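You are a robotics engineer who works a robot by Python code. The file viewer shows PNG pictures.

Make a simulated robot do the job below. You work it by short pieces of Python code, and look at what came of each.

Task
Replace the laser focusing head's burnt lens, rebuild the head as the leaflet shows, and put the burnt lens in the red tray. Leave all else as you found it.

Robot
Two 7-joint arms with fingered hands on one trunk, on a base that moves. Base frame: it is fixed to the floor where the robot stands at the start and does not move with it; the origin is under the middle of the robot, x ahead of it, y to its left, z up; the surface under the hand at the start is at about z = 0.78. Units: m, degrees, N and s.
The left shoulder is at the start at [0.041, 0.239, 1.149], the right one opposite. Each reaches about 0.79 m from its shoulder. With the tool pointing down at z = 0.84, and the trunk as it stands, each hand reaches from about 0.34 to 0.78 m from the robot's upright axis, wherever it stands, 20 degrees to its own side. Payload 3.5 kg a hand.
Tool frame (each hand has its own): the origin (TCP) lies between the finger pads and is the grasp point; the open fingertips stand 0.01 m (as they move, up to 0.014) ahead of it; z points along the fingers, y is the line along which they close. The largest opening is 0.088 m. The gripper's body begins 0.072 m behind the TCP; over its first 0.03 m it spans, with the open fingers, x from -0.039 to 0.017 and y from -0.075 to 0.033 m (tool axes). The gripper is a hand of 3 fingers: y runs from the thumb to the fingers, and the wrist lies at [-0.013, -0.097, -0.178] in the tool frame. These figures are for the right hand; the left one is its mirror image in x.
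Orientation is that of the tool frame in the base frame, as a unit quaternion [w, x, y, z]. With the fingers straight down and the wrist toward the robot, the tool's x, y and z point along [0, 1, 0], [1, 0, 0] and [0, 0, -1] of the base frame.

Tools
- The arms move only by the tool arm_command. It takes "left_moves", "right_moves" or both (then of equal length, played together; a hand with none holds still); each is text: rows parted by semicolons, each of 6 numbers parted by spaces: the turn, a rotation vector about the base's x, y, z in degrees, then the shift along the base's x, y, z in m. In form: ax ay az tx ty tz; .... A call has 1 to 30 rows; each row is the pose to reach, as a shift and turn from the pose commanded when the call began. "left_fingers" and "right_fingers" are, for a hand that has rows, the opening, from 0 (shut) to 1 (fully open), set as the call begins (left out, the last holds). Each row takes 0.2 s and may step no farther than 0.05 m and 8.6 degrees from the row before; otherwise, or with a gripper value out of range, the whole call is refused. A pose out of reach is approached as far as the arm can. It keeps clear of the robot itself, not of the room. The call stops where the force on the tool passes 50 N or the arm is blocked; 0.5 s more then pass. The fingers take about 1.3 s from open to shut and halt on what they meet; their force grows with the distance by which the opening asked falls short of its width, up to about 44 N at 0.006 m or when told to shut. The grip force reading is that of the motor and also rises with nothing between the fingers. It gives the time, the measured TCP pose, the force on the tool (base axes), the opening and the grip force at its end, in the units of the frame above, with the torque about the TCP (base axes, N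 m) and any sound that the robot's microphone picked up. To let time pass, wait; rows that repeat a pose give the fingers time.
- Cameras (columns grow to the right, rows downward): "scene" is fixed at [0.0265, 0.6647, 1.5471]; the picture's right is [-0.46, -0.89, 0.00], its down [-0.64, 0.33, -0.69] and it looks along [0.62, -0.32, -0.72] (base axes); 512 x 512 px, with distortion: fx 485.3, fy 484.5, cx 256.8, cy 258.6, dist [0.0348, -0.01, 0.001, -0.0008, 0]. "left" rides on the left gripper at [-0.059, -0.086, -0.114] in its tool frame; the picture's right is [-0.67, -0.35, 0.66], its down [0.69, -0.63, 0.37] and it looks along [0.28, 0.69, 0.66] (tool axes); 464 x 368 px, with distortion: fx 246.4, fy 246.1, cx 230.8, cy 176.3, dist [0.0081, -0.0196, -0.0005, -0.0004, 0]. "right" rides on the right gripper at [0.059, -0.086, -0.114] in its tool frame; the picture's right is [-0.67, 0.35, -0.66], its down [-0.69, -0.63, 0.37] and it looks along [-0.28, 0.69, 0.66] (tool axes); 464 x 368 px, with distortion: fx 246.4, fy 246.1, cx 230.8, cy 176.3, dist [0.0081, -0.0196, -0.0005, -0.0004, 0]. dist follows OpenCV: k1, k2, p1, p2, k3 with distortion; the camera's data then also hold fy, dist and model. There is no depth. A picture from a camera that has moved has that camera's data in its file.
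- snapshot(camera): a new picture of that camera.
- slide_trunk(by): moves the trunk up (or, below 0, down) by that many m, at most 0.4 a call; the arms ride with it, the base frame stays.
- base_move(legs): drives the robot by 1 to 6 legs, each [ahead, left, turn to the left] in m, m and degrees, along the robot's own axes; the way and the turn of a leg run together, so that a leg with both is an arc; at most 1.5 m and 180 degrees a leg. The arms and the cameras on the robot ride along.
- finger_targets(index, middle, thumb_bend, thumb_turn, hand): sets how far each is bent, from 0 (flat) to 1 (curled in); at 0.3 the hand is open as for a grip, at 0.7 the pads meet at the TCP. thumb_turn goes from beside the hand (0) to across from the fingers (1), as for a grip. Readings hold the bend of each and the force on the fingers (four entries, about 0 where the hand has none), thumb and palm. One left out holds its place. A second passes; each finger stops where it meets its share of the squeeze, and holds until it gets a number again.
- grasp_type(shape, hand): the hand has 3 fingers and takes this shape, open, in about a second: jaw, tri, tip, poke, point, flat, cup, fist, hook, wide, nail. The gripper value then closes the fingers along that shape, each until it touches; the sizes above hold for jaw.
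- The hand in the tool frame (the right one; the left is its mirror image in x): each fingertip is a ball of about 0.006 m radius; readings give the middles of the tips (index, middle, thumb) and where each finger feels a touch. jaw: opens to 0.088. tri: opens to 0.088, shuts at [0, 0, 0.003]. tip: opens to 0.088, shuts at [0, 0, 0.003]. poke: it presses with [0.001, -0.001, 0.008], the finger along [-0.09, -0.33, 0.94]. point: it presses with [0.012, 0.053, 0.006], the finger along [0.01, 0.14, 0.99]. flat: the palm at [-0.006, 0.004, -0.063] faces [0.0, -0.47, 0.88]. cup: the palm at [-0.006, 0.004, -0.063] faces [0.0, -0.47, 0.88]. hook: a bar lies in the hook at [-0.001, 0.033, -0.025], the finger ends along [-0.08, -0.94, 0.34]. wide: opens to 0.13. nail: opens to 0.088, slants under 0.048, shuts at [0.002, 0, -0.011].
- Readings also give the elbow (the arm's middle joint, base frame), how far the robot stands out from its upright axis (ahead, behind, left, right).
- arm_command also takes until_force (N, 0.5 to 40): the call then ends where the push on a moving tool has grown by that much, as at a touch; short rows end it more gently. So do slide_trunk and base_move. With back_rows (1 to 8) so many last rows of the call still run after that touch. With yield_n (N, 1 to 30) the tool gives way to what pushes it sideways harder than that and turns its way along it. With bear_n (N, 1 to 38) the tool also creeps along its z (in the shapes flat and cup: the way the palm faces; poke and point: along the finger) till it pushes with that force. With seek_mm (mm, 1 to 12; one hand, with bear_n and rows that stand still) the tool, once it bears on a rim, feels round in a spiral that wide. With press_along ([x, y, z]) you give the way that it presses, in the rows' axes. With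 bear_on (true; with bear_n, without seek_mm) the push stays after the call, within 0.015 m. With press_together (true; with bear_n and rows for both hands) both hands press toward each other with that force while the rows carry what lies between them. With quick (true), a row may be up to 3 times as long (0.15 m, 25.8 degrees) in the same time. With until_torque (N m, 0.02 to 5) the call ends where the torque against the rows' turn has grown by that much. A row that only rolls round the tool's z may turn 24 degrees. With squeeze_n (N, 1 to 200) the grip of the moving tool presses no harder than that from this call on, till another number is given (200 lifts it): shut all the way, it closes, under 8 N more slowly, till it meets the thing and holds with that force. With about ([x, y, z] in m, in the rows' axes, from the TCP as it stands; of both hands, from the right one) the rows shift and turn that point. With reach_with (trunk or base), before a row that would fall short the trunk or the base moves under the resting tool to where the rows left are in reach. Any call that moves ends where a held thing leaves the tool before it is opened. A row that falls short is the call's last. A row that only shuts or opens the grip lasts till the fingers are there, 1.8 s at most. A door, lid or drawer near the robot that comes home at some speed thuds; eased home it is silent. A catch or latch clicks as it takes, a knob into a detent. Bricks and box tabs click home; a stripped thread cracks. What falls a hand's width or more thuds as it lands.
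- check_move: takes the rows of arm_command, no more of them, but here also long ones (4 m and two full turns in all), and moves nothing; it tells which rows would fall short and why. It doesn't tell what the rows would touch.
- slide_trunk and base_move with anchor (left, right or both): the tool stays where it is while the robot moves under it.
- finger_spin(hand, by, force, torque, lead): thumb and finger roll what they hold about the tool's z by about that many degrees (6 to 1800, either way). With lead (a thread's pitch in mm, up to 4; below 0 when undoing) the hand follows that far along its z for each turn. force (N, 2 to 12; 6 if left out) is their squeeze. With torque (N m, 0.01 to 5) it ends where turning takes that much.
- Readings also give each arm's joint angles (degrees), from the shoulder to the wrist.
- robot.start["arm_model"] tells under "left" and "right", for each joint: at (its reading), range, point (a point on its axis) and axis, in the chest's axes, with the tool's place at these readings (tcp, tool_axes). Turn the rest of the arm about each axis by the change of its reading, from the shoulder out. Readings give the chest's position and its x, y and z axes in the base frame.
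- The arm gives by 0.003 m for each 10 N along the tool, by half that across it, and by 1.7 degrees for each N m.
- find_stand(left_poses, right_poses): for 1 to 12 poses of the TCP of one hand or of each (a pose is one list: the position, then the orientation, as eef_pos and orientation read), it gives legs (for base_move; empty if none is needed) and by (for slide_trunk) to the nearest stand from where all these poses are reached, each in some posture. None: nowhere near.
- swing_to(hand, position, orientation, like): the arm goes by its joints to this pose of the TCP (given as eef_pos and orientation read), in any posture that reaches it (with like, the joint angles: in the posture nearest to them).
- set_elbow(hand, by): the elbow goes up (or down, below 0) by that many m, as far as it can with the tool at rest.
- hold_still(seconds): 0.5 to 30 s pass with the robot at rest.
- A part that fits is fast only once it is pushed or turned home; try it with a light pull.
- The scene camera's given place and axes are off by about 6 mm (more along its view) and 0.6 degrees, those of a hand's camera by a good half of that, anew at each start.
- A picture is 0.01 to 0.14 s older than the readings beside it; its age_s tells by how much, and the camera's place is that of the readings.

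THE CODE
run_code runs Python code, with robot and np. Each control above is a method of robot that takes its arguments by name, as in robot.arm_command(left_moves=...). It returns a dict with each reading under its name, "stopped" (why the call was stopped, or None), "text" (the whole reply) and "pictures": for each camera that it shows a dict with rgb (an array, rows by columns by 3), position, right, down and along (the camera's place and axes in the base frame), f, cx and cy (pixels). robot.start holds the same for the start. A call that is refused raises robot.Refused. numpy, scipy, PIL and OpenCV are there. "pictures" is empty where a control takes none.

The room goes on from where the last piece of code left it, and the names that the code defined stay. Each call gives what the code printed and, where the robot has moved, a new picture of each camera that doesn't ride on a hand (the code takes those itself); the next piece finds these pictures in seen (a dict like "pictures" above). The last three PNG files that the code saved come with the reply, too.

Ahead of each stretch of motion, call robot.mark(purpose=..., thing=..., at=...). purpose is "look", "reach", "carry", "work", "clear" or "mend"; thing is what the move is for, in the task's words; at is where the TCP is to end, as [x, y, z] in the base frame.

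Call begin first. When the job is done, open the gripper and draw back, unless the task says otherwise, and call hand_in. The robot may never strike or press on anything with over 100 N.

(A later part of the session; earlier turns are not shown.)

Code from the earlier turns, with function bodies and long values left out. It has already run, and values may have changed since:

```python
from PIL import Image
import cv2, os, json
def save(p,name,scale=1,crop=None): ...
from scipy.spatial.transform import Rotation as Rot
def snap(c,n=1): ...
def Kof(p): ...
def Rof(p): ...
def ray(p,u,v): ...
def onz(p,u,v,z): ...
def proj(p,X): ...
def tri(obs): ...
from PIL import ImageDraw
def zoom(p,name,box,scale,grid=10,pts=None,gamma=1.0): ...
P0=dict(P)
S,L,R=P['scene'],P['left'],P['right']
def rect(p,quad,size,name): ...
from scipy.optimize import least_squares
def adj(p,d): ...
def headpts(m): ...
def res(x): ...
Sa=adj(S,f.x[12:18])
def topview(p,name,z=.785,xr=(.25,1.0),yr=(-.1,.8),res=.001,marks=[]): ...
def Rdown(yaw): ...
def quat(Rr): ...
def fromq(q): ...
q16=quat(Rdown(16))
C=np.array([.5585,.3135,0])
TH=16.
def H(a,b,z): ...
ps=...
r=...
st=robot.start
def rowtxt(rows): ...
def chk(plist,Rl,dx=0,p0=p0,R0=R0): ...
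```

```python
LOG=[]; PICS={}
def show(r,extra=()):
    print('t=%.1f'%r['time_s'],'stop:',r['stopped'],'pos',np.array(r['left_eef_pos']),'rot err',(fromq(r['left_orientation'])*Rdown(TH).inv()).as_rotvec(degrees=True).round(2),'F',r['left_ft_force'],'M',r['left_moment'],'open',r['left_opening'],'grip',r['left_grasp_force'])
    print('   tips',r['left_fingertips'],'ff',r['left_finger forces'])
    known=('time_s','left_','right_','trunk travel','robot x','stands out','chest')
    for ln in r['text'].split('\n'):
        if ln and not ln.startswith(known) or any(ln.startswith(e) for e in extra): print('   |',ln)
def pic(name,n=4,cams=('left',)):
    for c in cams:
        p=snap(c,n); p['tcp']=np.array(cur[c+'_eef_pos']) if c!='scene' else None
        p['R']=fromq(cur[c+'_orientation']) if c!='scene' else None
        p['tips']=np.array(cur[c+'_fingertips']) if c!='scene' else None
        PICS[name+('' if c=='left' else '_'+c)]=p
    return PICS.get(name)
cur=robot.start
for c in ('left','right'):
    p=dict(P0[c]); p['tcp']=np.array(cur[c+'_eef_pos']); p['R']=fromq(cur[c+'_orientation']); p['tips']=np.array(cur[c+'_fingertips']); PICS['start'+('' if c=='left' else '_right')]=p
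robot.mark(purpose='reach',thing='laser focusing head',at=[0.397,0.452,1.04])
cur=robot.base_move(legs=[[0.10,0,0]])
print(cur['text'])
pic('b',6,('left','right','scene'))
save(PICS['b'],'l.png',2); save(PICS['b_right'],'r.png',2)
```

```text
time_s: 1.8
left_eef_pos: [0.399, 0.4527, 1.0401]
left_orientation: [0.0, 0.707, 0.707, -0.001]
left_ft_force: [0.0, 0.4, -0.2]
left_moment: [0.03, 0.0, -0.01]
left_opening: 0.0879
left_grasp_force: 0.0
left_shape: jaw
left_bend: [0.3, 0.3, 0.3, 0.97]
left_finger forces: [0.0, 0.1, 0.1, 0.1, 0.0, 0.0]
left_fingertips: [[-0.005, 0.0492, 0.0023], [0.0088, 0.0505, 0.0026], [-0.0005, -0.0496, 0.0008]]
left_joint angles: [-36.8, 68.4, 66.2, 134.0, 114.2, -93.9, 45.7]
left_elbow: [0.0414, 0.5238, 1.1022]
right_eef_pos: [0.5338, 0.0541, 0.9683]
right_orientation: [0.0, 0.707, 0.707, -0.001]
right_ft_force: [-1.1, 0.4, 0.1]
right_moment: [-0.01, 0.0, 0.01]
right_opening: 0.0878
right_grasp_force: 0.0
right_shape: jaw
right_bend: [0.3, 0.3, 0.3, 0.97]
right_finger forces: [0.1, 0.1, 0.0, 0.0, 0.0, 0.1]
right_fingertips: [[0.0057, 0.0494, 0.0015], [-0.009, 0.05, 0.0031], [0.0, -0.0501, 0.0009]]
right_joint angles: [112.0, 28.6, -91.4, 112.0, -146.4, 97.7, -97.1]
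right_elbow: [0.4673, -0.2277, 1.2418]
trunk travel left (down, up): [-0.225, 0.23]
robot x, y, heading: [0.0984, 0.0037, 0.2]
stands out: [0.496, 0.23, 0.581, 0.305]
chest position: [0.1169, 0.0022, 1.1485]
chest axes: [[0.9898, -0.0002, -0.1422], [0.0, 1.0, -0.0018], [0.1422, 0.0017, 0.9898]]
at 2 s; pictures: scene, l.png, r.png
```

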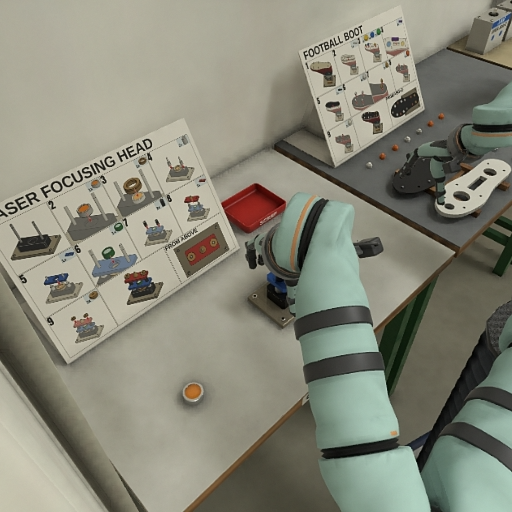

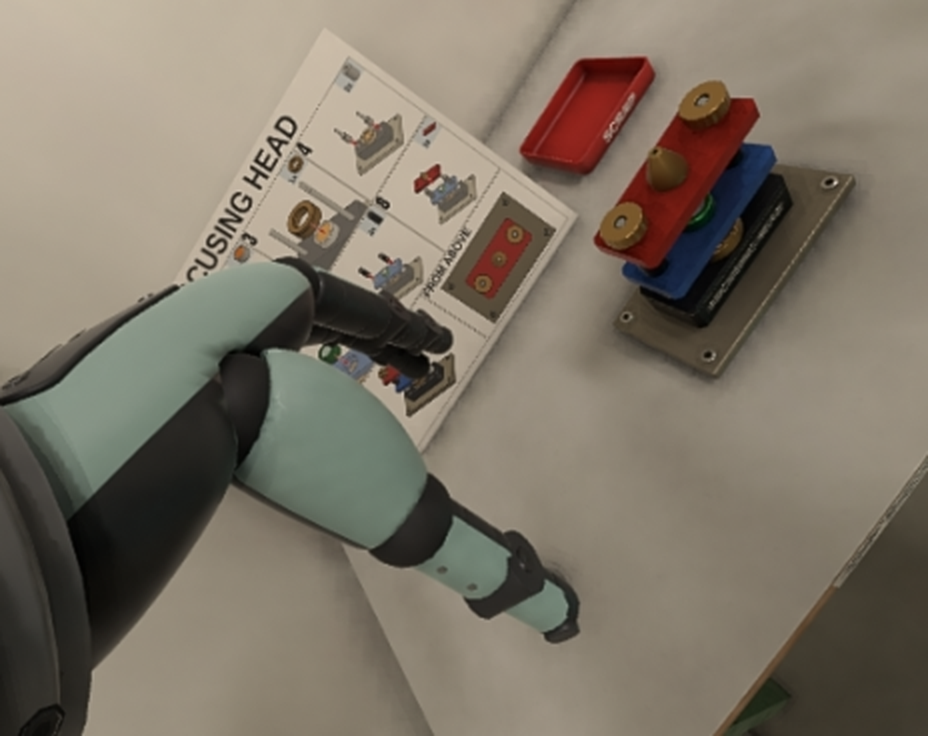

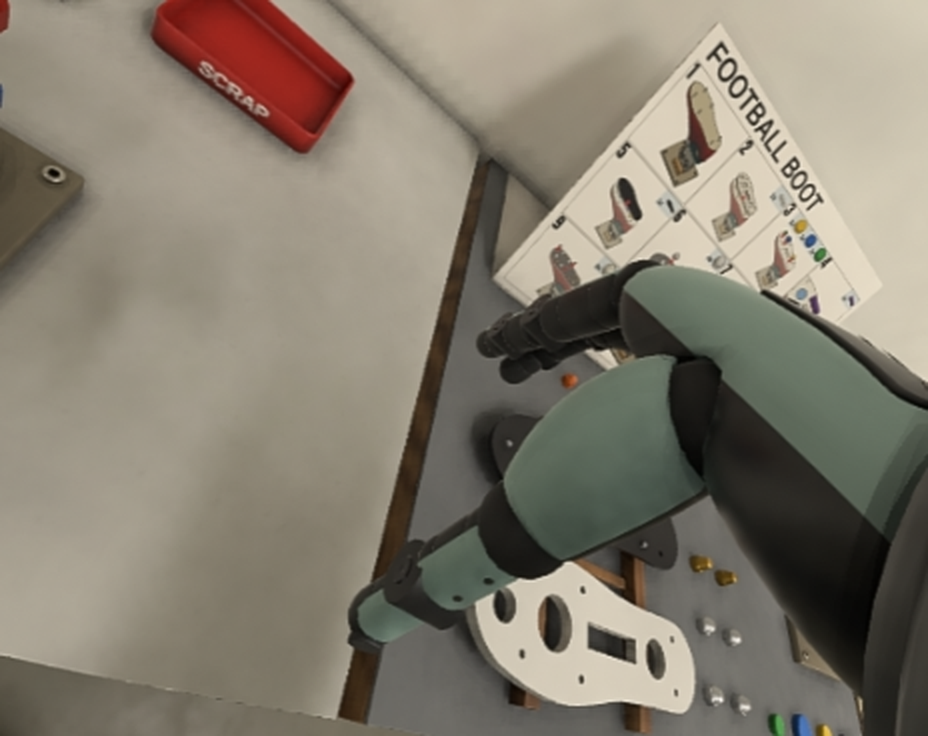

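```python
cmd=dict(p=np.array(cur['left_eef_pos']),R=fromq(cur['left_orientation']))
def pos(): return np.array(cur['left_eef_pos'])
def rot(): return fromq(cur['left_orientation'])
def sync(): cmd['p']=pos(); cmd['R']=rot()
def rounded(pts,rad):
    pts=[np.array(p,float) for p in pts]; out=[pts[0]]
    for i in range(1,len(pts)-1):
        a,b,c=pts[i-1],pts[i],pts[i+1]; la=np.linalg.norm(a-b); lc=np.linalg.norm(c-b)
        if la<1e-6 or lc<1e-6: continue
        rr=rad[i-1] if hasattr(rad,'__len__') else rad
        s=b+(a-b)/la*min(rr,la*(.5 if i>1 else 1)); e=b+(c-b)/lc*min(rr,lc*(.5 if i<len(pts)-2 else 1))
        for t in np.linspace(0,1,12): out.append((1-t)**2*s+2*t*(1-t)*b+t*t*e)
    out.append(pts[-1]); return np.array(out)
def plan(wps,Rt=None,step=.04,acc=.012,rad=.02,s0=None,s1=None,rot_span=(0,1)):
    Q=rounded([cmd['p']]+list(wps),rad); s=np.r_[0,np.cumsum(np.linalg.norm(np.diff(Q,axis=0),axis=1))]; Lg=s[-1]
    rv=np.zeros(3) if Rt is None else (Rt*cmd['R'].inv()).as_rotvec(degrees=True)
    s0=acc if s0 is None else s0; s1=acc*.6 if s1 is None else s1
    for n in range(1,31):
        v=np.array([min(step,s0+acc*i,s1+acc*(n-1-i)) for i in range(n)])
        fr=np.cumsum(v)/v.sum(); fa=np.clip((fr-rot_span[0])/(rot_span[1]-rot_span[0]),0,1)
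        if v.sum()>=Lg and np.max(np.diff(np.r_[0,fa]))*np.linalg.norm(rv)<=8.0: break
    return [np.r_[rv*a,np.array([np.interp(t*Lg,s,Q[:,k]) for k in range(3)])-cmd['p']] for t,a in zip(fr,fa)]
def run(rows,fingers=None,quiet=False,**kw):
    global cur
    if fingers is not None: kw['left_fingers']=float(fingers)
    cur=robot.arm_command(left_moves=rowtxt(rows),**kw); LOG.append(cur['text'])
    if cur['stopped'] or any(k in kw for k in ('bear_n','yield_n','seek_mm')): sync()
    else:
        cmd['p']=cmd['p']+rows[-1][3:]; cmd['R']=Rot.from_rotvec(rows[-1][:3],degrees=True)*cmd['R']
    if not quiet: show(cur); print('   cmd-meas mm',((cmd['p']-pos())*1000).round(1))
    return cur
def go(wps,Rt=None,fingers=None,step=.04,acc=.012,rad=.02,s0=None,s1=None,rot_span=(0,1),**kw):
    return run(plan(wps,Rt,step,acc,rad,s0,s1,rot_span),fingers,**kw)
def mark(purpose,thing,at): robot.mark(purpose=purpose,thing=thing,at=[round(float(v),4) for v in at])
OP=lambda w: w/.088
RD=Rdown(TH)
mark('reach','left nut',H(.045,0,.91))
cur=robot.grasp_type(shape='tip',hand='left'); show(cur)
go([H(.055,-.03,.975)],RD,fingers=OP(.056))
pic('c',6); save(PICS['c'],'l.png',2)
```

```text
t=2.7 stop: None pos [0.3987 0.4529 1.0398] rot err [ -0.02   0.16 -16.  ] F [-0.5, 0.4, -0.1] M [0.02, -0.03, 0.01] open 0.0861 grip 0.2
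   tips [[-0.0001, 0.0489, 0.0015], [0.0077, -0.0035, -0.0353], [-0.0005, -0.0496, 0.0008]] ff [0.1, 0.0, 0.0, 0.0, 0.0, 0.1]
t=4.6 stop: None pos [0.5145 0.3588 0.9737] rot err [-0.07 -0.09 -0.15] F [0.4, 0.5, -0.8] M [0.0, 0.02, 0.01] open 0.0558 grip 0.0
   tips [[0.0, 0.0345, 0.0032], [0.0081, -0.003, -0.038], [-0.0004, -0.0337, 0.0029]] ff [0.0, 0.0, 0.0, 0.0, 0.0, 0.0]
   | left joints allow a turn about the tool's z of: [60.0, -70.0]
   cmd-meas mm [ 0.  -0.7  1.3]
at 5 s; pictures: scene, l.png
```

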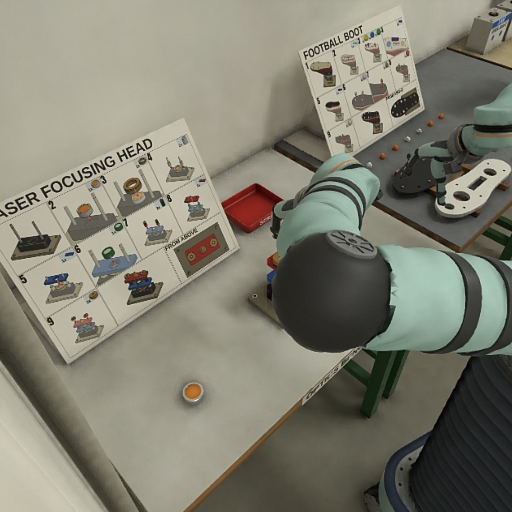

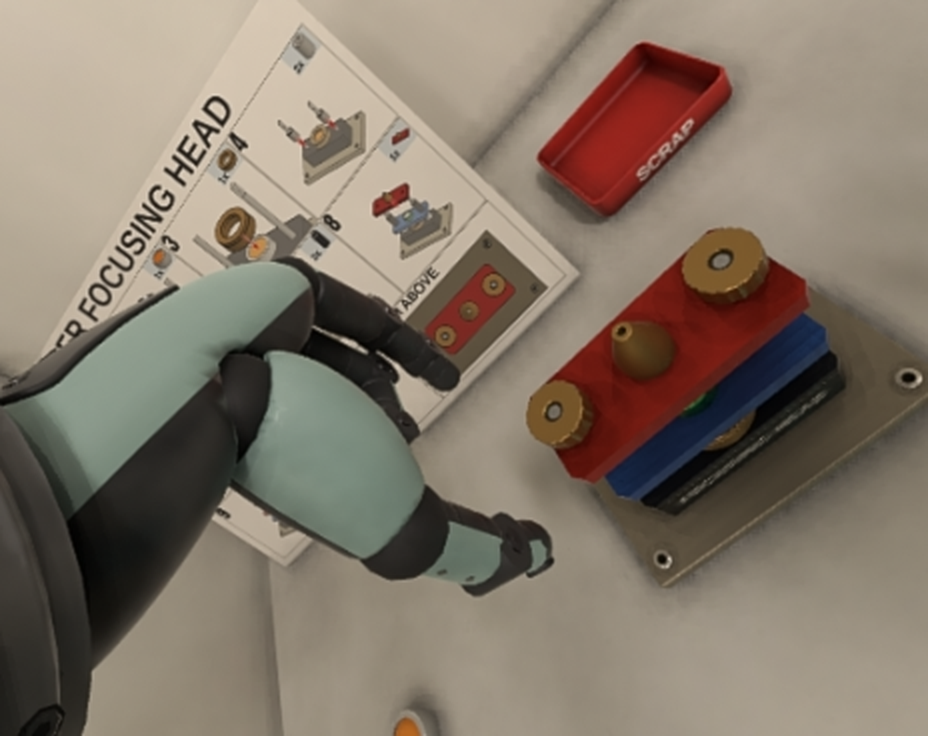

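```python
zoom(PICS['b'],'s.png',(290,30,435,195),6,gamma=.8)
zoom(PICS['c'],'l.png',(255,105,400,250),7,gamma=.8)
zoom(PICS['c'],'r.png',(310,160,464,300),6,gamma=.8)
print(cur['left_joint angles'],cur['left_elbow'],cur['chest position'])
```

```text
[-27.3, 114.7, 26.9, 132.8, 77.9, -64.3, 99.4] [0.2098, 0.5103, 1.2586] [0.1165, 0.0026, 1.1473]
at 5 s; pictures: s.png, l.png, r.png
```

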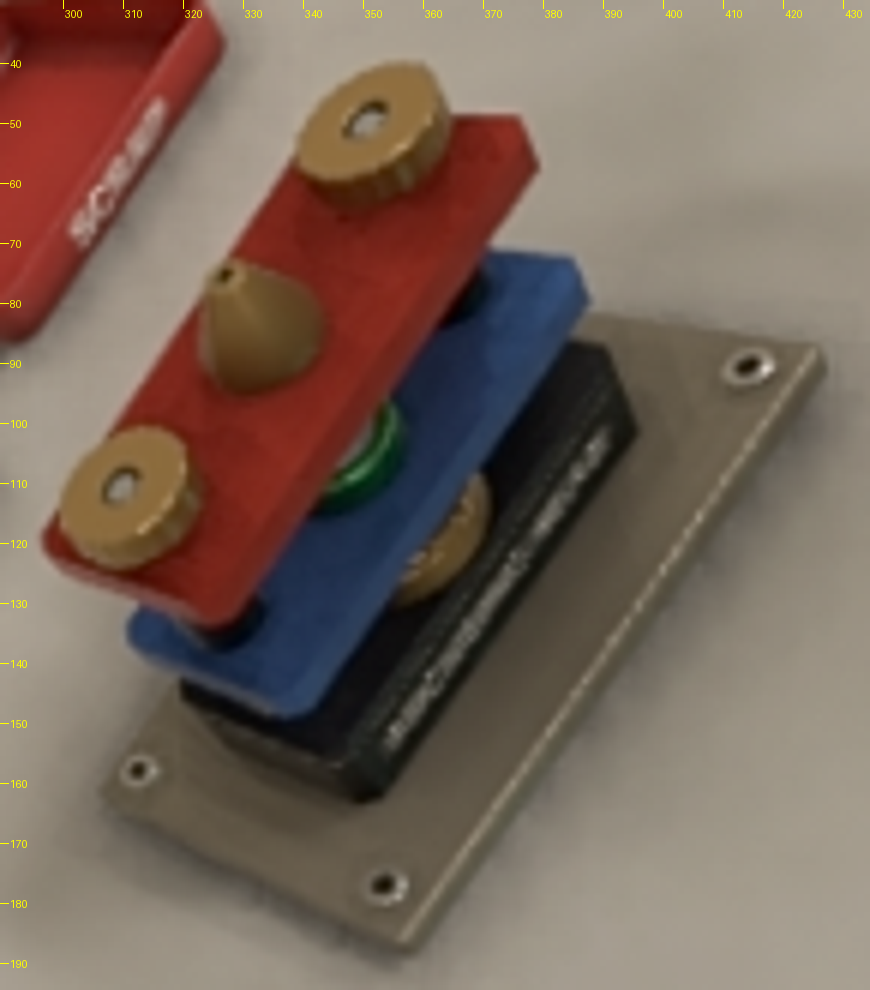

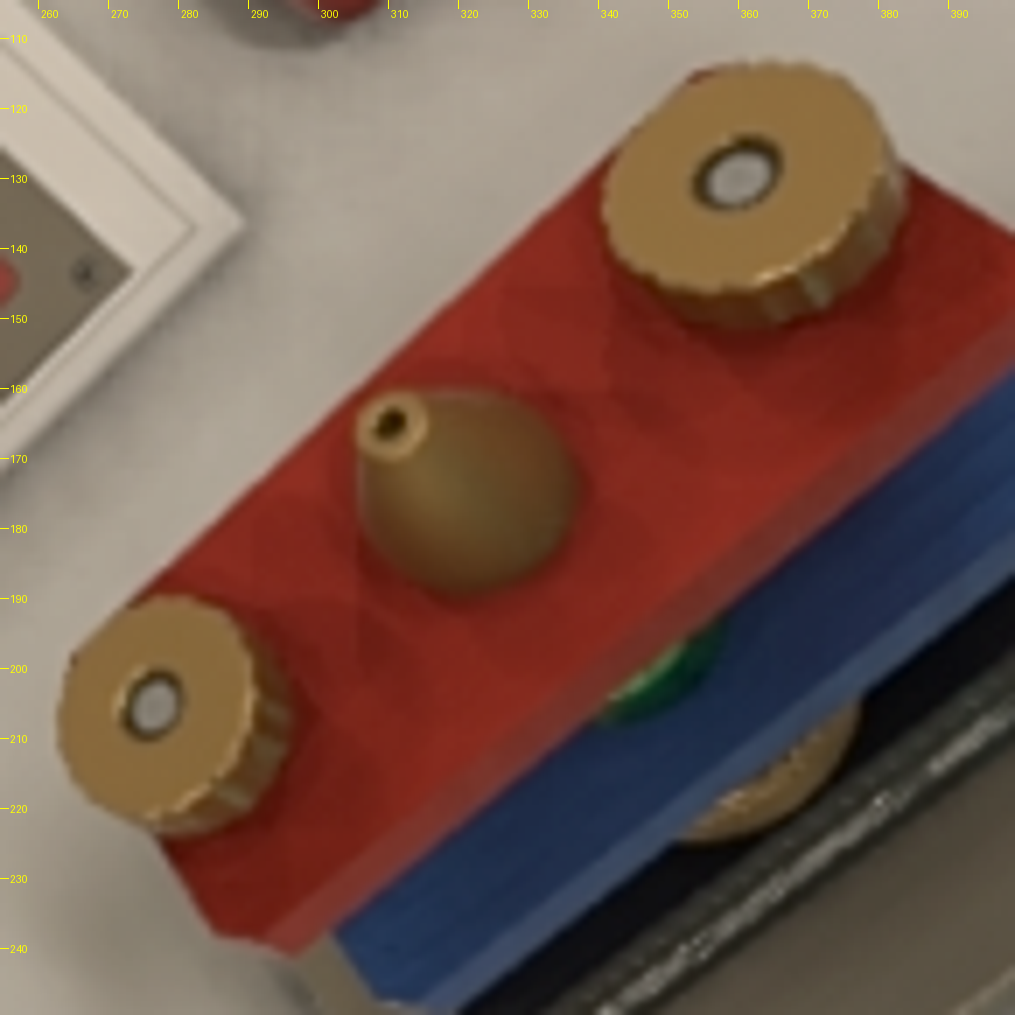

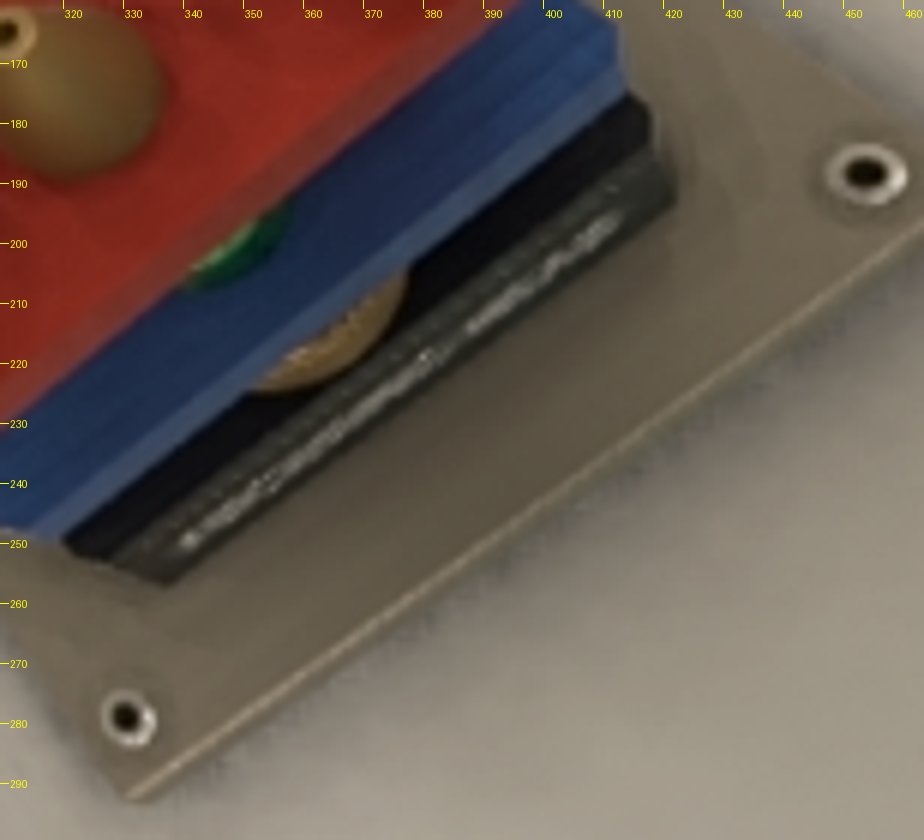

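```python
PICS['S']=S
OBS=[('S','nutA',280.2,257.0),('start','nutA',271.7,81.0),('S','nutB',312.6,233.4),('start','nutB',304.4,30.8),('S','noz',297,241.3),('start','noz',284.7,52),
('S','sFL',254.3,295.3),('start','sFL',282.8,128),('S','sNL',282.4,318),('start','sNL',312.9,140),('S','sNR',332.5,277.4),('start','sNR',362.3,67),('start_right','sNR',64.7,91.8),('start_right','sFR',96.4,58.1),
('S','lens',192.4,391),('start','lens',243.8,241),
('b','nutA',309.6,110.4),('b','nutB',350.4,49.5),('b','noz',326.8,75.1),('b','sFL',312.3,157.8),('b','sNL',353.4,176.9),('b','sNR',414,90.4),
('c','nutA',276.2,205.3),('c','nutB',359.8,129.2),('c','noz',310.2,165.0),('c','sNL',330.3,278.9),('c','sNR',453.4,188.3)]
TIPOBS=[]
def tipw(p,i): return p['tcp']+p['R'].apply(p['tips'][i])
def ba(verbose=True):
    global CAL,HM,PTS,PERR
    names=sorted({o[0] for o in OBS}); base=set(headpts(np.zeros(9)))
    free=sorted({o[1] for o in OBS}-base)
    hn=[n for n in names if n!='S']
    def unpack(x):
        pts=headpts(x[:9]); k=27
        for n in free: pts[n]=x[k:k+3]; k+=3
        pe={}
        for n in hn: pe[n]=x[k:k+6]; k+=6
        cal=dict(S=x[9:15],L=x[15:21],R=x[21:27])
        cams={n:adj(PICS[n],cal['S'] if n=='S' else cal['R' if n.endswith('right') else 'L']+pe[n]) for n in names}
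        return pts,cal,pe,cams
    def res(x):
        pts,cal,pe,cams=unpack(x); r=[]
        for c,n,u,v in OBS: r+=list((proj(cams[c],pts[n])[0]-[u,v])/.35)
        for c,i,u,v,sg in TIPOBS: r+=list((proj(adj(PICS[c],cal['L']),tipw(PICS[c],i))[0]-[u,v])/sg)
        r+=list(cal['S'][:3]/[.005,.005,.009])+list(cal['S'][3:]/.008)
        for k in 'LR': r+=list(cal[k][:3]/.003)+list(cal[k][3:]/.005)
        for n in hn: r+=list(pe[n][:3]/.0005)+list(pe[n][3:]/.0015)
        return np.array(r)
    x0=np.r_[.5585,.3135,.279,.795,.074,.039,.045,.91,.92,np.zeros(18)]
    for n in free: x0=np.r_[x0,tri([(PICS[c],u,v) for c,m,u,v in OBS if m==n])[0]]
    x0=np.r_[x0,np.zeros(6*len(hn))]
    f=least_squares(res,x0,x_scale=.001); PTS,CAL,PERR,cams=unpack(f.x); HM=f.x[:9]
    cov=np.linalg.inv(f.jac.T@f.jac); sd=np.sqrt(np.diag(cov))
    if verbose:
        print('cost',f.cost,'head',HM,'yaw',np.degrees(HM[2]),'\nsd',sd[:9]); print(CAL,'sdL',sd[15:21])
        for k,v in PTS.items(): print(k,v)
        print('worst',sorted([(round(float(np.hypot(*f.fun[2*i:2*i+2])*.35),2),o[:2]) for i,o in enumerate(OBS)])[-4:])
def cam(n): return adj(PICS[n],CAL['S'] if (n=='S' or n.endswith('scene')) else CAL['R' if n.endswith('right') else 'L']+PERR.get(n,0))
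ba()
def circ(c,r,n=40,Rr=None):
    t=np.linspace(0,2*np.pi,n,endpoint=False); X=np.c_[r*np.cos(t),r*np.sin(t),0*t]
    if Rr is not None: X=Rr.apply(X)
    return np.array(c)+X
def ballpts(p,c,r):
    d=c-p['position']; d/=np.linalg.norm(d); a=np.cross(d,[0,0,1.]); a/=np.linalg.norm(a); b=np.cross(d,a)
    t=np.linspace(0,2*np.pi,24,endpoint=False); return proj(p,np.r_[c+r*(np.outer(np.cos(t),a)+np.outer(np.sin(t),b)),[c]])
for n,fn,box in (('c','l.png',(180,150,300,300)),('b','r.png',(180,140,310,330))):
    p=cam(n); zoom(p,fn,box,6,gamma=.6,pts=np.vstack([ballpts(p,tipw(p,i),.006) for i in range(3)]))
```

```text
cost 6.1230968720962835 head [0.5575 0.3142 0.2783 0.7979 0.0738 0.039  0.0439 0.915  0.9245] yaw 15.942771905787016 
sd [0.002  0.002  0.0035 0.0028 0.0004 0.0003 0.0003 0.0026 0.0026]
{'S': array([-0.0042,  0.0028, -0.0005,  0.0062,  0.0067, -0.0096]), 'L': array([ 0.0011, -0.0011, -0.0016,  0.001 , -0.0023, -0.0003]), 'R': array([-0.0009, -0.0008, -0.0003, -0.0019,  0.0016,  0.0012])} sdL [0.0022 0.002  0.0024 0.0027 0.0022 0.0024]
sFL [0.5746 0.3959 0.7979]
sNL [0.4997 0.3745 0.7979]
sNR [0.5403 0.2326 0.7979]
sFR [0.6152 0.254  0.7979]
nutA [0.5454 0.3565 0.915 ]
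nutB [0.5695 0.272  0.915 ]
noz [0.5575 0.3142 0.9245]
lens [0.439  0.5841 0.7993]
worst [(0.22, ('start', 'nutB')), (0.23, ('b', 'sNR')), (0.24, ('b', 'sFL')), (0.28, ('start', 'sNR'))]
at 5 s; pictures: l.png, r.png
```

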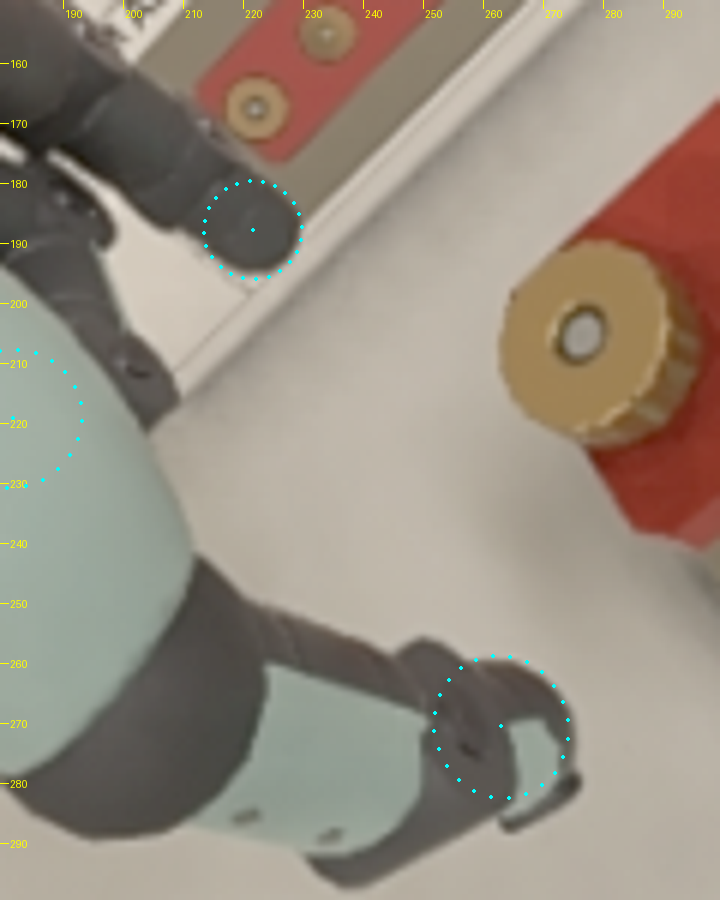

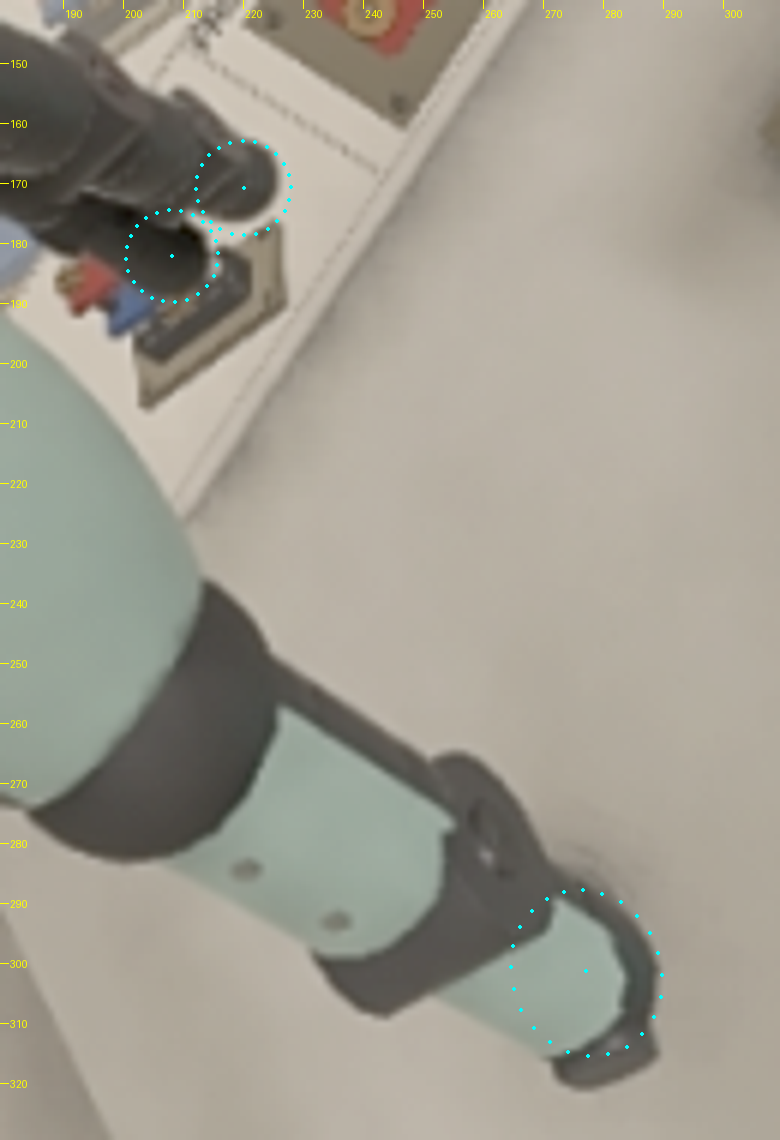

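```python
TIPOBS=[('c',0,221.6,187.5,1.),('c',2,263.5,270.5,1.5),('b',0,218.4,169.4,1.),('b',1,207.3,182,1.)]
ba()
C=np.array([HM[0],HM[1],0]); 
def toH(X):
    t=np.radians(TH); d=np.array(X)-C; return np.array([-d[...,0]*np.sin(t)+d[...,1]*np.cos(t),d[...,0]*np.cos(t)+d[...,1]*np.sin(t),np.array(X)[...,2]]).T
def rectpts(a,b,z,a0=0,b0=0,n=25):
    t=np.linspace(-1,1,n); return np.array([H(a0+a*s,b0+b*k,z) for s in t for k in(-1,1)]+[H(a0+a*k,b0+b*s,z) for s in t[::2] for k in(-1,1)])
zn=HM[7]
M=np.vstack([circ(H(s*HM[6],0,z),.015) for s in(1,-1) for z in (zn,zn-.01)]+[rectpts(.06,.025,zn-.01),rectpts(.06,.025,zn-.018)[::2]])
zoom(cam('c'),'l.png',(255,105,420,260),6,gamma=.8,pts=proj(cam('c'),M))
zoom(cam('b'),'r.png',(290,30,435,195),6,gamma=.8,pts=proj(cam('b'),M))
```

```text
cost 7.256059181509316 head [0.5576 0.3148 0.2781 0.7968 0.0737 0.039  0.0439 0.9139 0.9234] yaw 15.931394166565058 
sd [0.0013 0.0009 0.0034 0.0017 0.0003 0.0003 0.0002 0.0014 0.0014]
{'S': array([-0.0046,  0.0032,  0.0005,  0.0068,  0.0069, -0.0098]), 'L': array([ 0.0013, -0.0006, -0.0004,  0.0012, -0.0027, -0.0006]), 'R': array([-0.0013, -0.0007, -0.0002, -0.0017,  0.0021,  0.0014])} sdL [0.0005 0.0006 0.0016 0.0026 0.0021 0.0023]
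sFL [0.5748 0.3964 0.7968]
sNL [0.4999 0.375  0.7968]
sNR [0.5404 0.2332 0.7968]
sFR [0.6153 0.2546 0.7968]
nutA [0.5455 0.357  0.9139]
nutB [0.5696 0.2726 0.9139]
noz [0.5576 0.3148 0.9234]
lens [0.4392 0.5846 0.7982]
worst [(0.23, ('start', 'noz')), (0.23, ('start', 'nutB')), (0.24, ('b', 'sFL')), (0.28, ('start', 'sNR'))]
at 5 s; pictures: l.png, r.png
```

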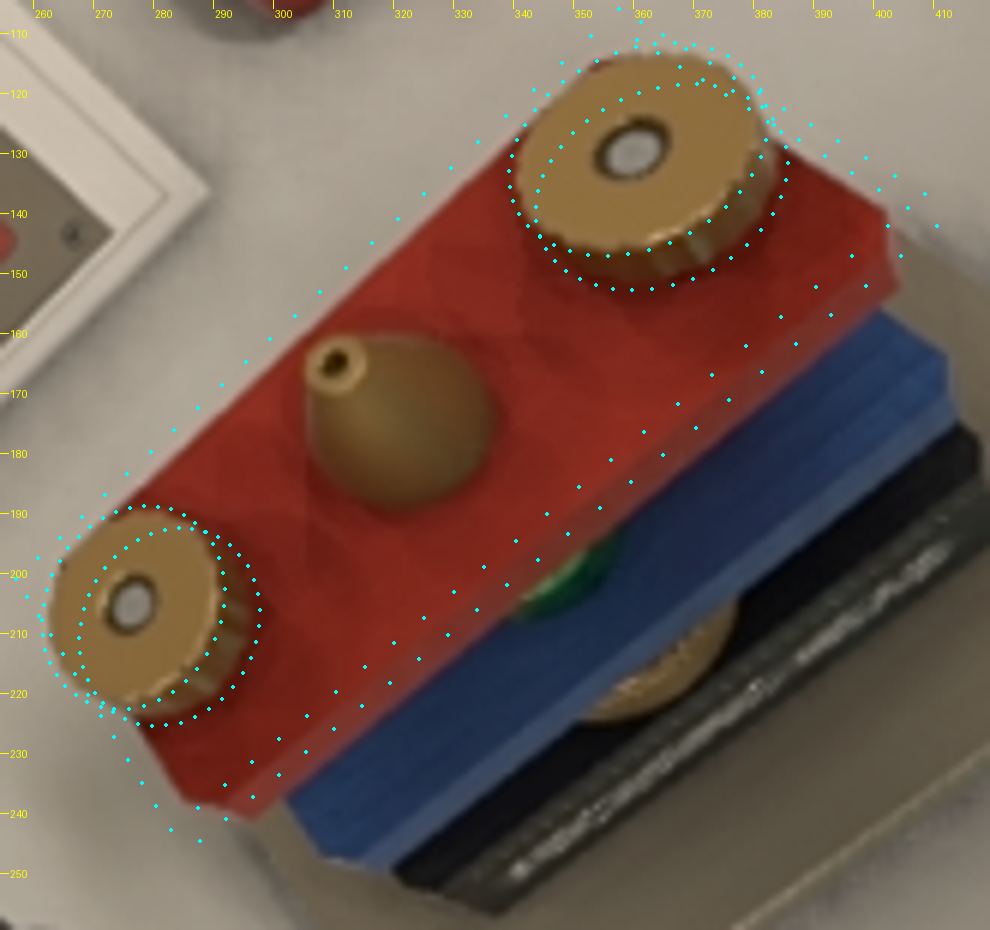

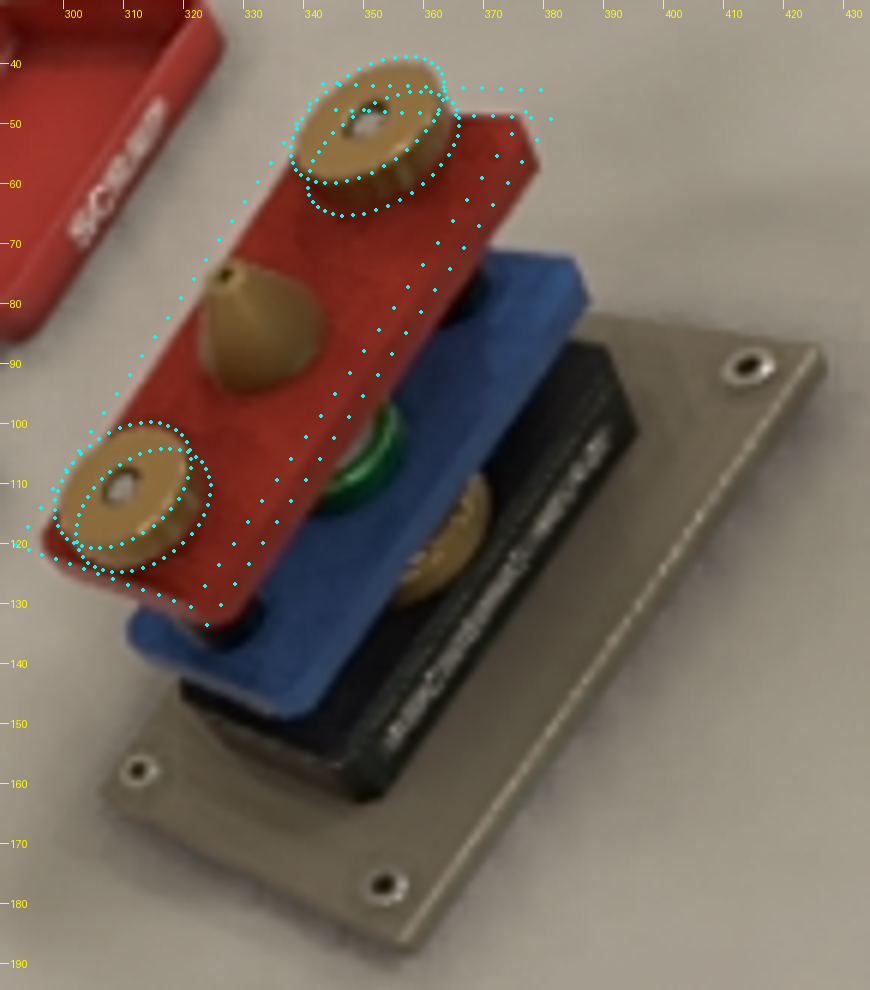

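```python
def edge(obs):
    A=[];B=[]
    for n,u,v in obs:
        o,d=ray(cam(n),u,v); o2=toH(o); d2=toH(o+d)-o2
        nn=np.array([d2[2],-d2[1]]); nn/=np.linalg.norm(nn); A.append(nn); B.append(nn@o2[1:])
    A=np.array(A);B=np.array(B); s=np.linalg.lstsq(A,B,rcond=None)[0]; return s,(A@s-B)
E=dict(
redfar=[('b',327,71.7),('b',308,99.5),('c',340,128.5),('c',305,160),('c',275,188),('start',297,41),('start',279,66)],
rednearbot=[('b',370,69.5),('b',353,96),('b',332.5,128),('c',400,155.5),('c',358,192.5),('c',302,238),('start',320,48),('start',290,94)],
bluenearbot=[('b',384,86),('b',369,108),('b',354,130),('c',413.5,174.5),('c',377,203.5),('c',350,224.5),('c',320,249),('start',334,63),('start',309.5,102)],
blocknearbot=[('b',395,102),('b',354,161.5),('c',422,193),('c',338,256.5),('start',348,77.5),('start',314,128)])
for k,o in E.items(): print(k,*edge(o))
def onplane_b(n,u,v,b):
    o,d=ray(cam(n),u,v); o2=toH(o); d2=toH(o+d)-o2; return o2+d2*(b-o2[1])/d2[1]
print(cam('start_right')['position'])
for nm,(u,v) in dict(bluetop=(40,22.5),bluebot=(40,30),blocktop=(30,43),blockbot=(30,59.5),redbot=(75,12)).items(): print(nm,onplane_b('start_right',u,v,-.025))
```

```text
redfar [0.028  0.8956] [ 0.0008  0.0013 -0.001  -0.0002 -0.0001 -0.0017  0.0008]
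rednearbot [-0.0261  0.8913] [ 0.0013  0.0003 -0.0011  0.0006 -0.0006 -0.0002  0.0001 -0.0003]
bluenearbot [-0.0244  0.8442] [ 0.0001 -0.0001 -0.0004  0.0001  0.0001  0.0003 -0.0003  0.0011 -0.001 ]
blocknearbot [-0.0251  0.7959] [ 0.0002 -0.0005 -0.0001  0.0002  0.0002 -0.0001]
[0.3453 0.1159 1.0807]
bluetop [-0.0305 -0.025   0.8529]
bluebot [-0.0317 -0.025   0.8442]
blocktop [-0.0251 -0.025   0.8193]
blockbot [-0.0278 -0.025   0.7958]
redbot [-0.0562 -0.025   0.8902]
at 5 s; pictures: none, as the robot has not moved
```

```python
SP=.044
def off(): return cmd['p']-pos()
o=off()
go([H(SP,0,.94)+o,H(SP,0,.9125)+o],RD,fingers=OP(.044),step=.025,acc=.008,s1=.003)
p=pic('d',6); p=cam('d')
M=np.vstack([circ(H(s*SP,0,z),r) for s in(1,-1) for z,r in ((.914,.014),(.914,.004))])
zoom(p,'l.png',(190,90,370,290),5,gamma=.7,pts=np.vstack([proj(p,M)]+[ballpts(p,tipw(p,i),.006) for i in (0,2)]))
print(toH(pos()),toH(tipw(p,0)),toH(tipw(p,2)))
```

```text
t=6.8 stop: None pos [0.5453 0.3562 0.9158] rot err [-0.07 -0.09 -0.31] F [-1.0, -0.3, 0.9] M [0.02, 0.01, 0.01] open 0.0431 grip 0.1
   tips [[-0.0004, 0.0281, 0.0029], [0.008, -0.0029, -0.0406], [0.0006, -0.0289, 0.0017]] ff [0.0, 0.1, 0.0, 0.0, 0.0, 0.0]
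   | left joints allow a turn about the tool's z of: [40.0, -60.0]
   cmd-meas mm [ 0.2  0.2 -2. ]
[ 0.0432 -0.0004  0.9158] [0.0426 0.0277 0.9129] [ 0.0439 -0.0293  0.9141]
at 7 s; pictures: scene, l.png
```

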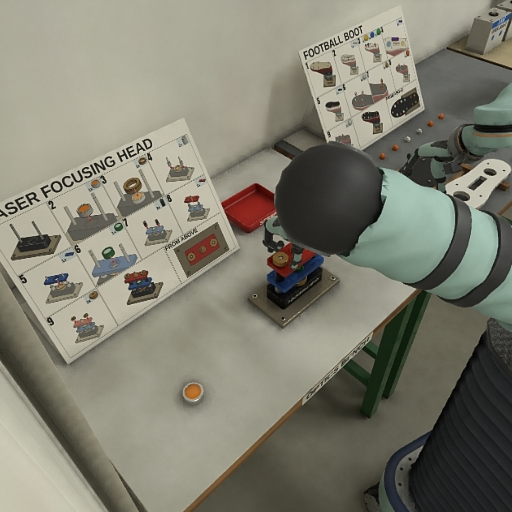

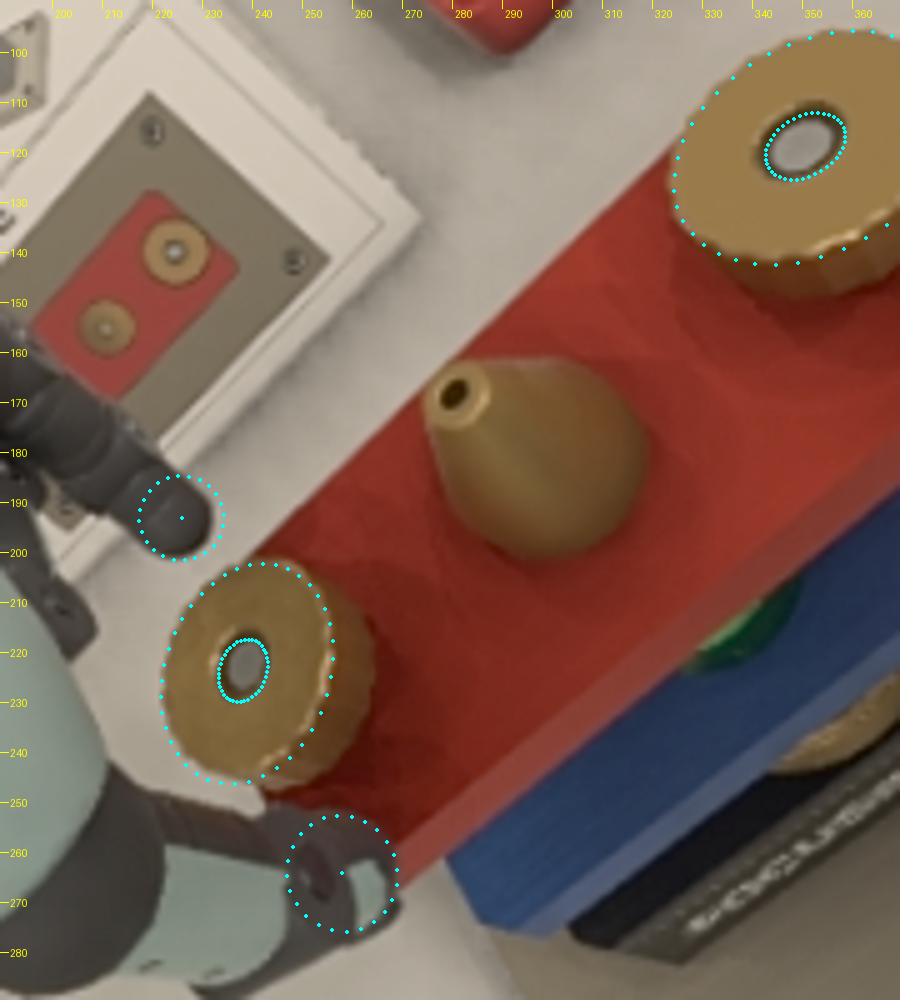

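```python
def step_to(t,fingers=None,n=1,**kw):
    d=np.array(t)-pos(); return run([np.r_[0,0,0,d*(i+1)/n] for i in range(n)],fingers,**kw)
def spin(**kw):
    global cur
    cur=robot.finger_spin(hand='left',**kw); LOG.append(cur['text']); show(cur); sync(); print('   H',toH(pos()))
step_to(H(SP,0,.912),OP(.034)); print(toH(pos()))
mark('work','left nut',H(SP,0,.914))
spin(by=-360,force=8,torque=.6,lead=-1.5)
p=pic('e',6); p=cam('e')
zoom(p,'l.png',(190,90,370,290),5,gamma=.7,pts=np.vstack([proj(p,M)]+[ballpts(p,tipw(p,i),.006) for i in (0,2)]))
```

```text
t=7.5 stop: None pos [0.5454 0.3566 0.9134] rot err [ 0.    0.   -0.31] F [-0.6, 0.2, 0.4] M [0.0, -0.02, 0.04] open 0.0322 grip 0.0
   tips [[-0.0004, 0.0209, 0.0035], [0.0079, -0.0039, -0.0399], [0.0, -0.0187, 0.002]] ff [0.8, 0.0, 0.0, 0.0, 0.1, 0.1]
   | left joints allow a turn about the tool's z of: [120.0, -60.0]
   cmd-meas mm [ 0.2  0.7 -3.4]
[ 0.0436 -0.0002  0.9134]
t=56.4 stop: None pos [0.5466 0.358  0.9161] rot err [-0.32 -0.05  0.1 ] F [-0.5, 1.3, -0.9] M [0.02, 0.04, -0.01] open 0.0357 grip 0.1
   tips [[0.0001, 0.0231, 0.0041], [0.0079, -0.0039, -0.0399], [0.0009, -0.0253, 0.002]] ff [0.1, 0.0, 0.1, 0.0, 0.0, 0.0]
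   | fingers rolled: -360.0
   | strokes: 5
   H [0.0446 0.0014 0.9161]
at 56 s; pictures: scene, l.png
```

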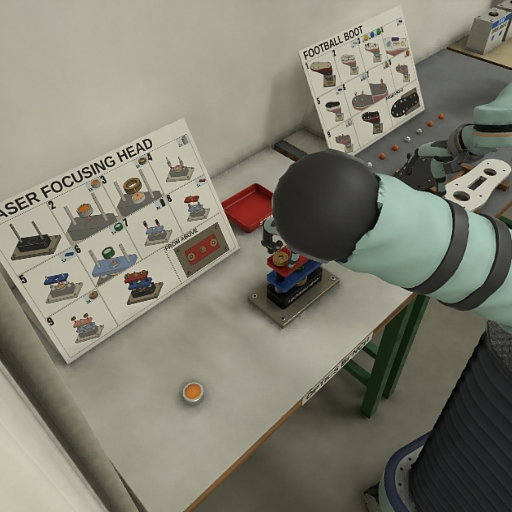

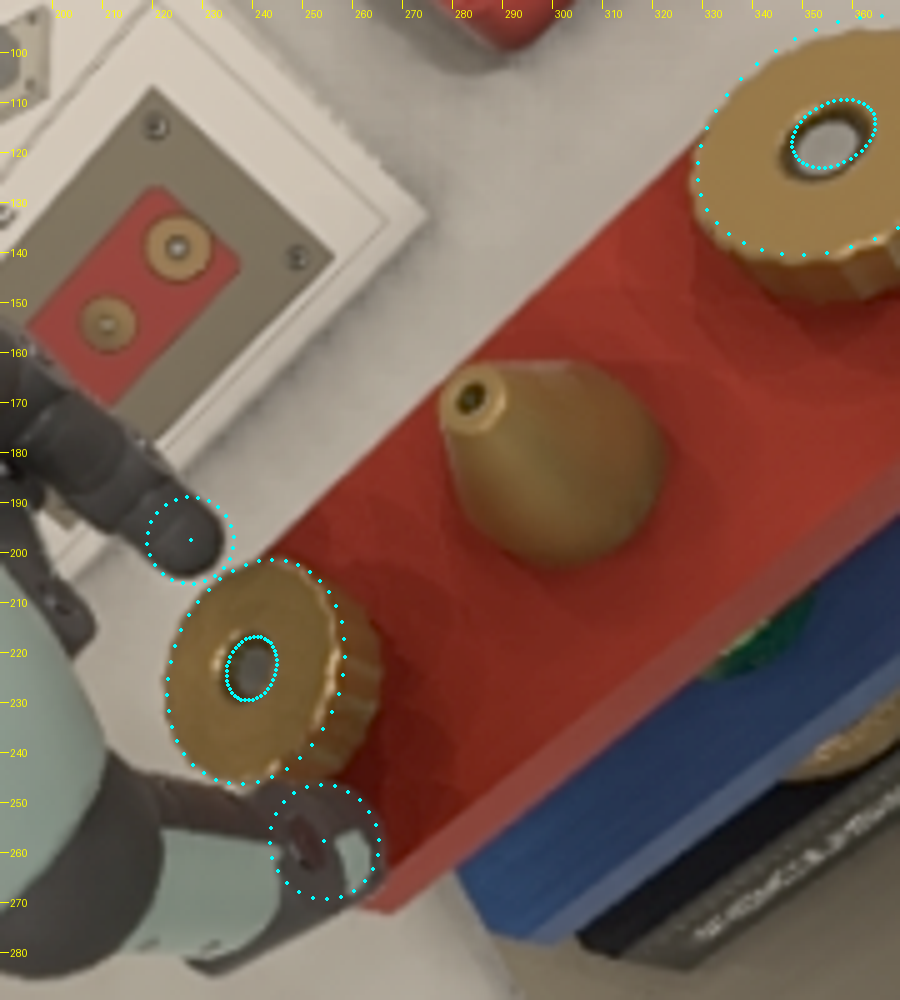

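```python
import time
print(LOG[-1])
def gray(p): return cv2.cvtColor(p['rgb'],cv2.COLOR_RGB2GRAY).astype(np.float32)
def track(pa,pb,uv,w=15):
    a=gray(pa).astype(np.uint8); b=gray(pb).astype(np.uint8)
    q,s,e=cv2.calcOpticalFlowPyrLK(a,b,np.float32(uv).reshape(-1,1,2),None,winSize=(w,w),maxLevel=2,criteria=(3,50,.001)); return q[:,0]
uv=[(280.3,168.2),(349.3,118.2),(220,115.8),(248.3,141.8),(224.5,139.8),(273.5,133)]
print(np.c_[uv,track(PICS['d'],PICS['e'],uv)])
zoom(PICS['d'],'s.png',(210,190,280,260),12,gamma=.6); zoom(PICS['e'],'l.png',(210,190,280,260),12,gamma=.6)
```

```text
time_s: 56.4
left_eef_pos: [0.5466, 0.358, 0.9161]
left_orientation: [0.002, 0.601, 0.799, -0.002]
left_ft_force: [-0.5, 1.3, -0.9]
left_mean force: [0.19, -0.08, -0.4]
left_moment: [0.02, 0.04, -0.01]
left_opening: 0.0357
left_grasp_force: 0.1
left_shape: tip
left_bend: [0.53, 0.93, 0.52, 1.0]
left_finger forces: [0.1, 0.0, 0.1, 0.0, 0.0, 0.0]
left_fingertips: [[0.0001, 0.0231, 0.0041], [0.0079, -0.0039, -0.0399], [0.0009, -0.0253, 0.002]]
left_joint angles: [-46.7, 130.3, 30.7, 123.7, 60.4, -48.0, 112.6]
left_elbow: [0.2742, 0.4767, 1.2798]
right_eef_pos: [0.5338, 0.0544, 0.9684]
right_orientation: [0.0, 0.707, 0.707, -0.001]
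right_ft_force: [-0.5, -0.3, 0.1]
right_mean force: [-0.17, -0.15, 0.0]
right_moment: [-0.01, 0.03, -0.02]
right_opening: 0.0878
right_grasp_force: 0.0
right_shape: jaw
right_bend: [0.3, 0.3, 0.3, 0.97]
right_finger forces: [0.0, 0.1, 0.1, 0.0, 0.0, 0.1]
right_fingertips: [[0.0057, 0.0494, 0.0015], [-0.009, 0.05, 0.0031], [0.0, -0.0501, 0.0009]]
right_joint angles: [112.2, 28.6, -91.3, 112.0, -146.3, 97.7, -97.2]
right_elbow: [0.4674, -0.2277, 1.2435]
trunk travel left (down, up): [-0.224, 0.23]
robot x, y, heading: [0.0981, 0.0037, 0.2]
stands out: [0.496, 0.23, 0.556, 0.306]
chest position: [0.116, 0.0019, 1.1474]
chest axes: [[0.9897, -0.0001, -0.1433], [-0.0001, 1.0, -0.0015], [0.1433, 0.0015, 0.9897]]
fingers rolled: -360.0
strokes: 5
[[280.3    168.2    283.3782 168.6092]
 [349.3    118.2    354.2432 118.5571]
 [220.     115.8    220.6338 114.6806]
 [248.3    141.8    249.1373 141.2143]
 [224.5    139.8    225.0585 139.1063]
 [273.5    133.     274.311  132.4767]]
at 56 s; pictures: s.png, l.png
```

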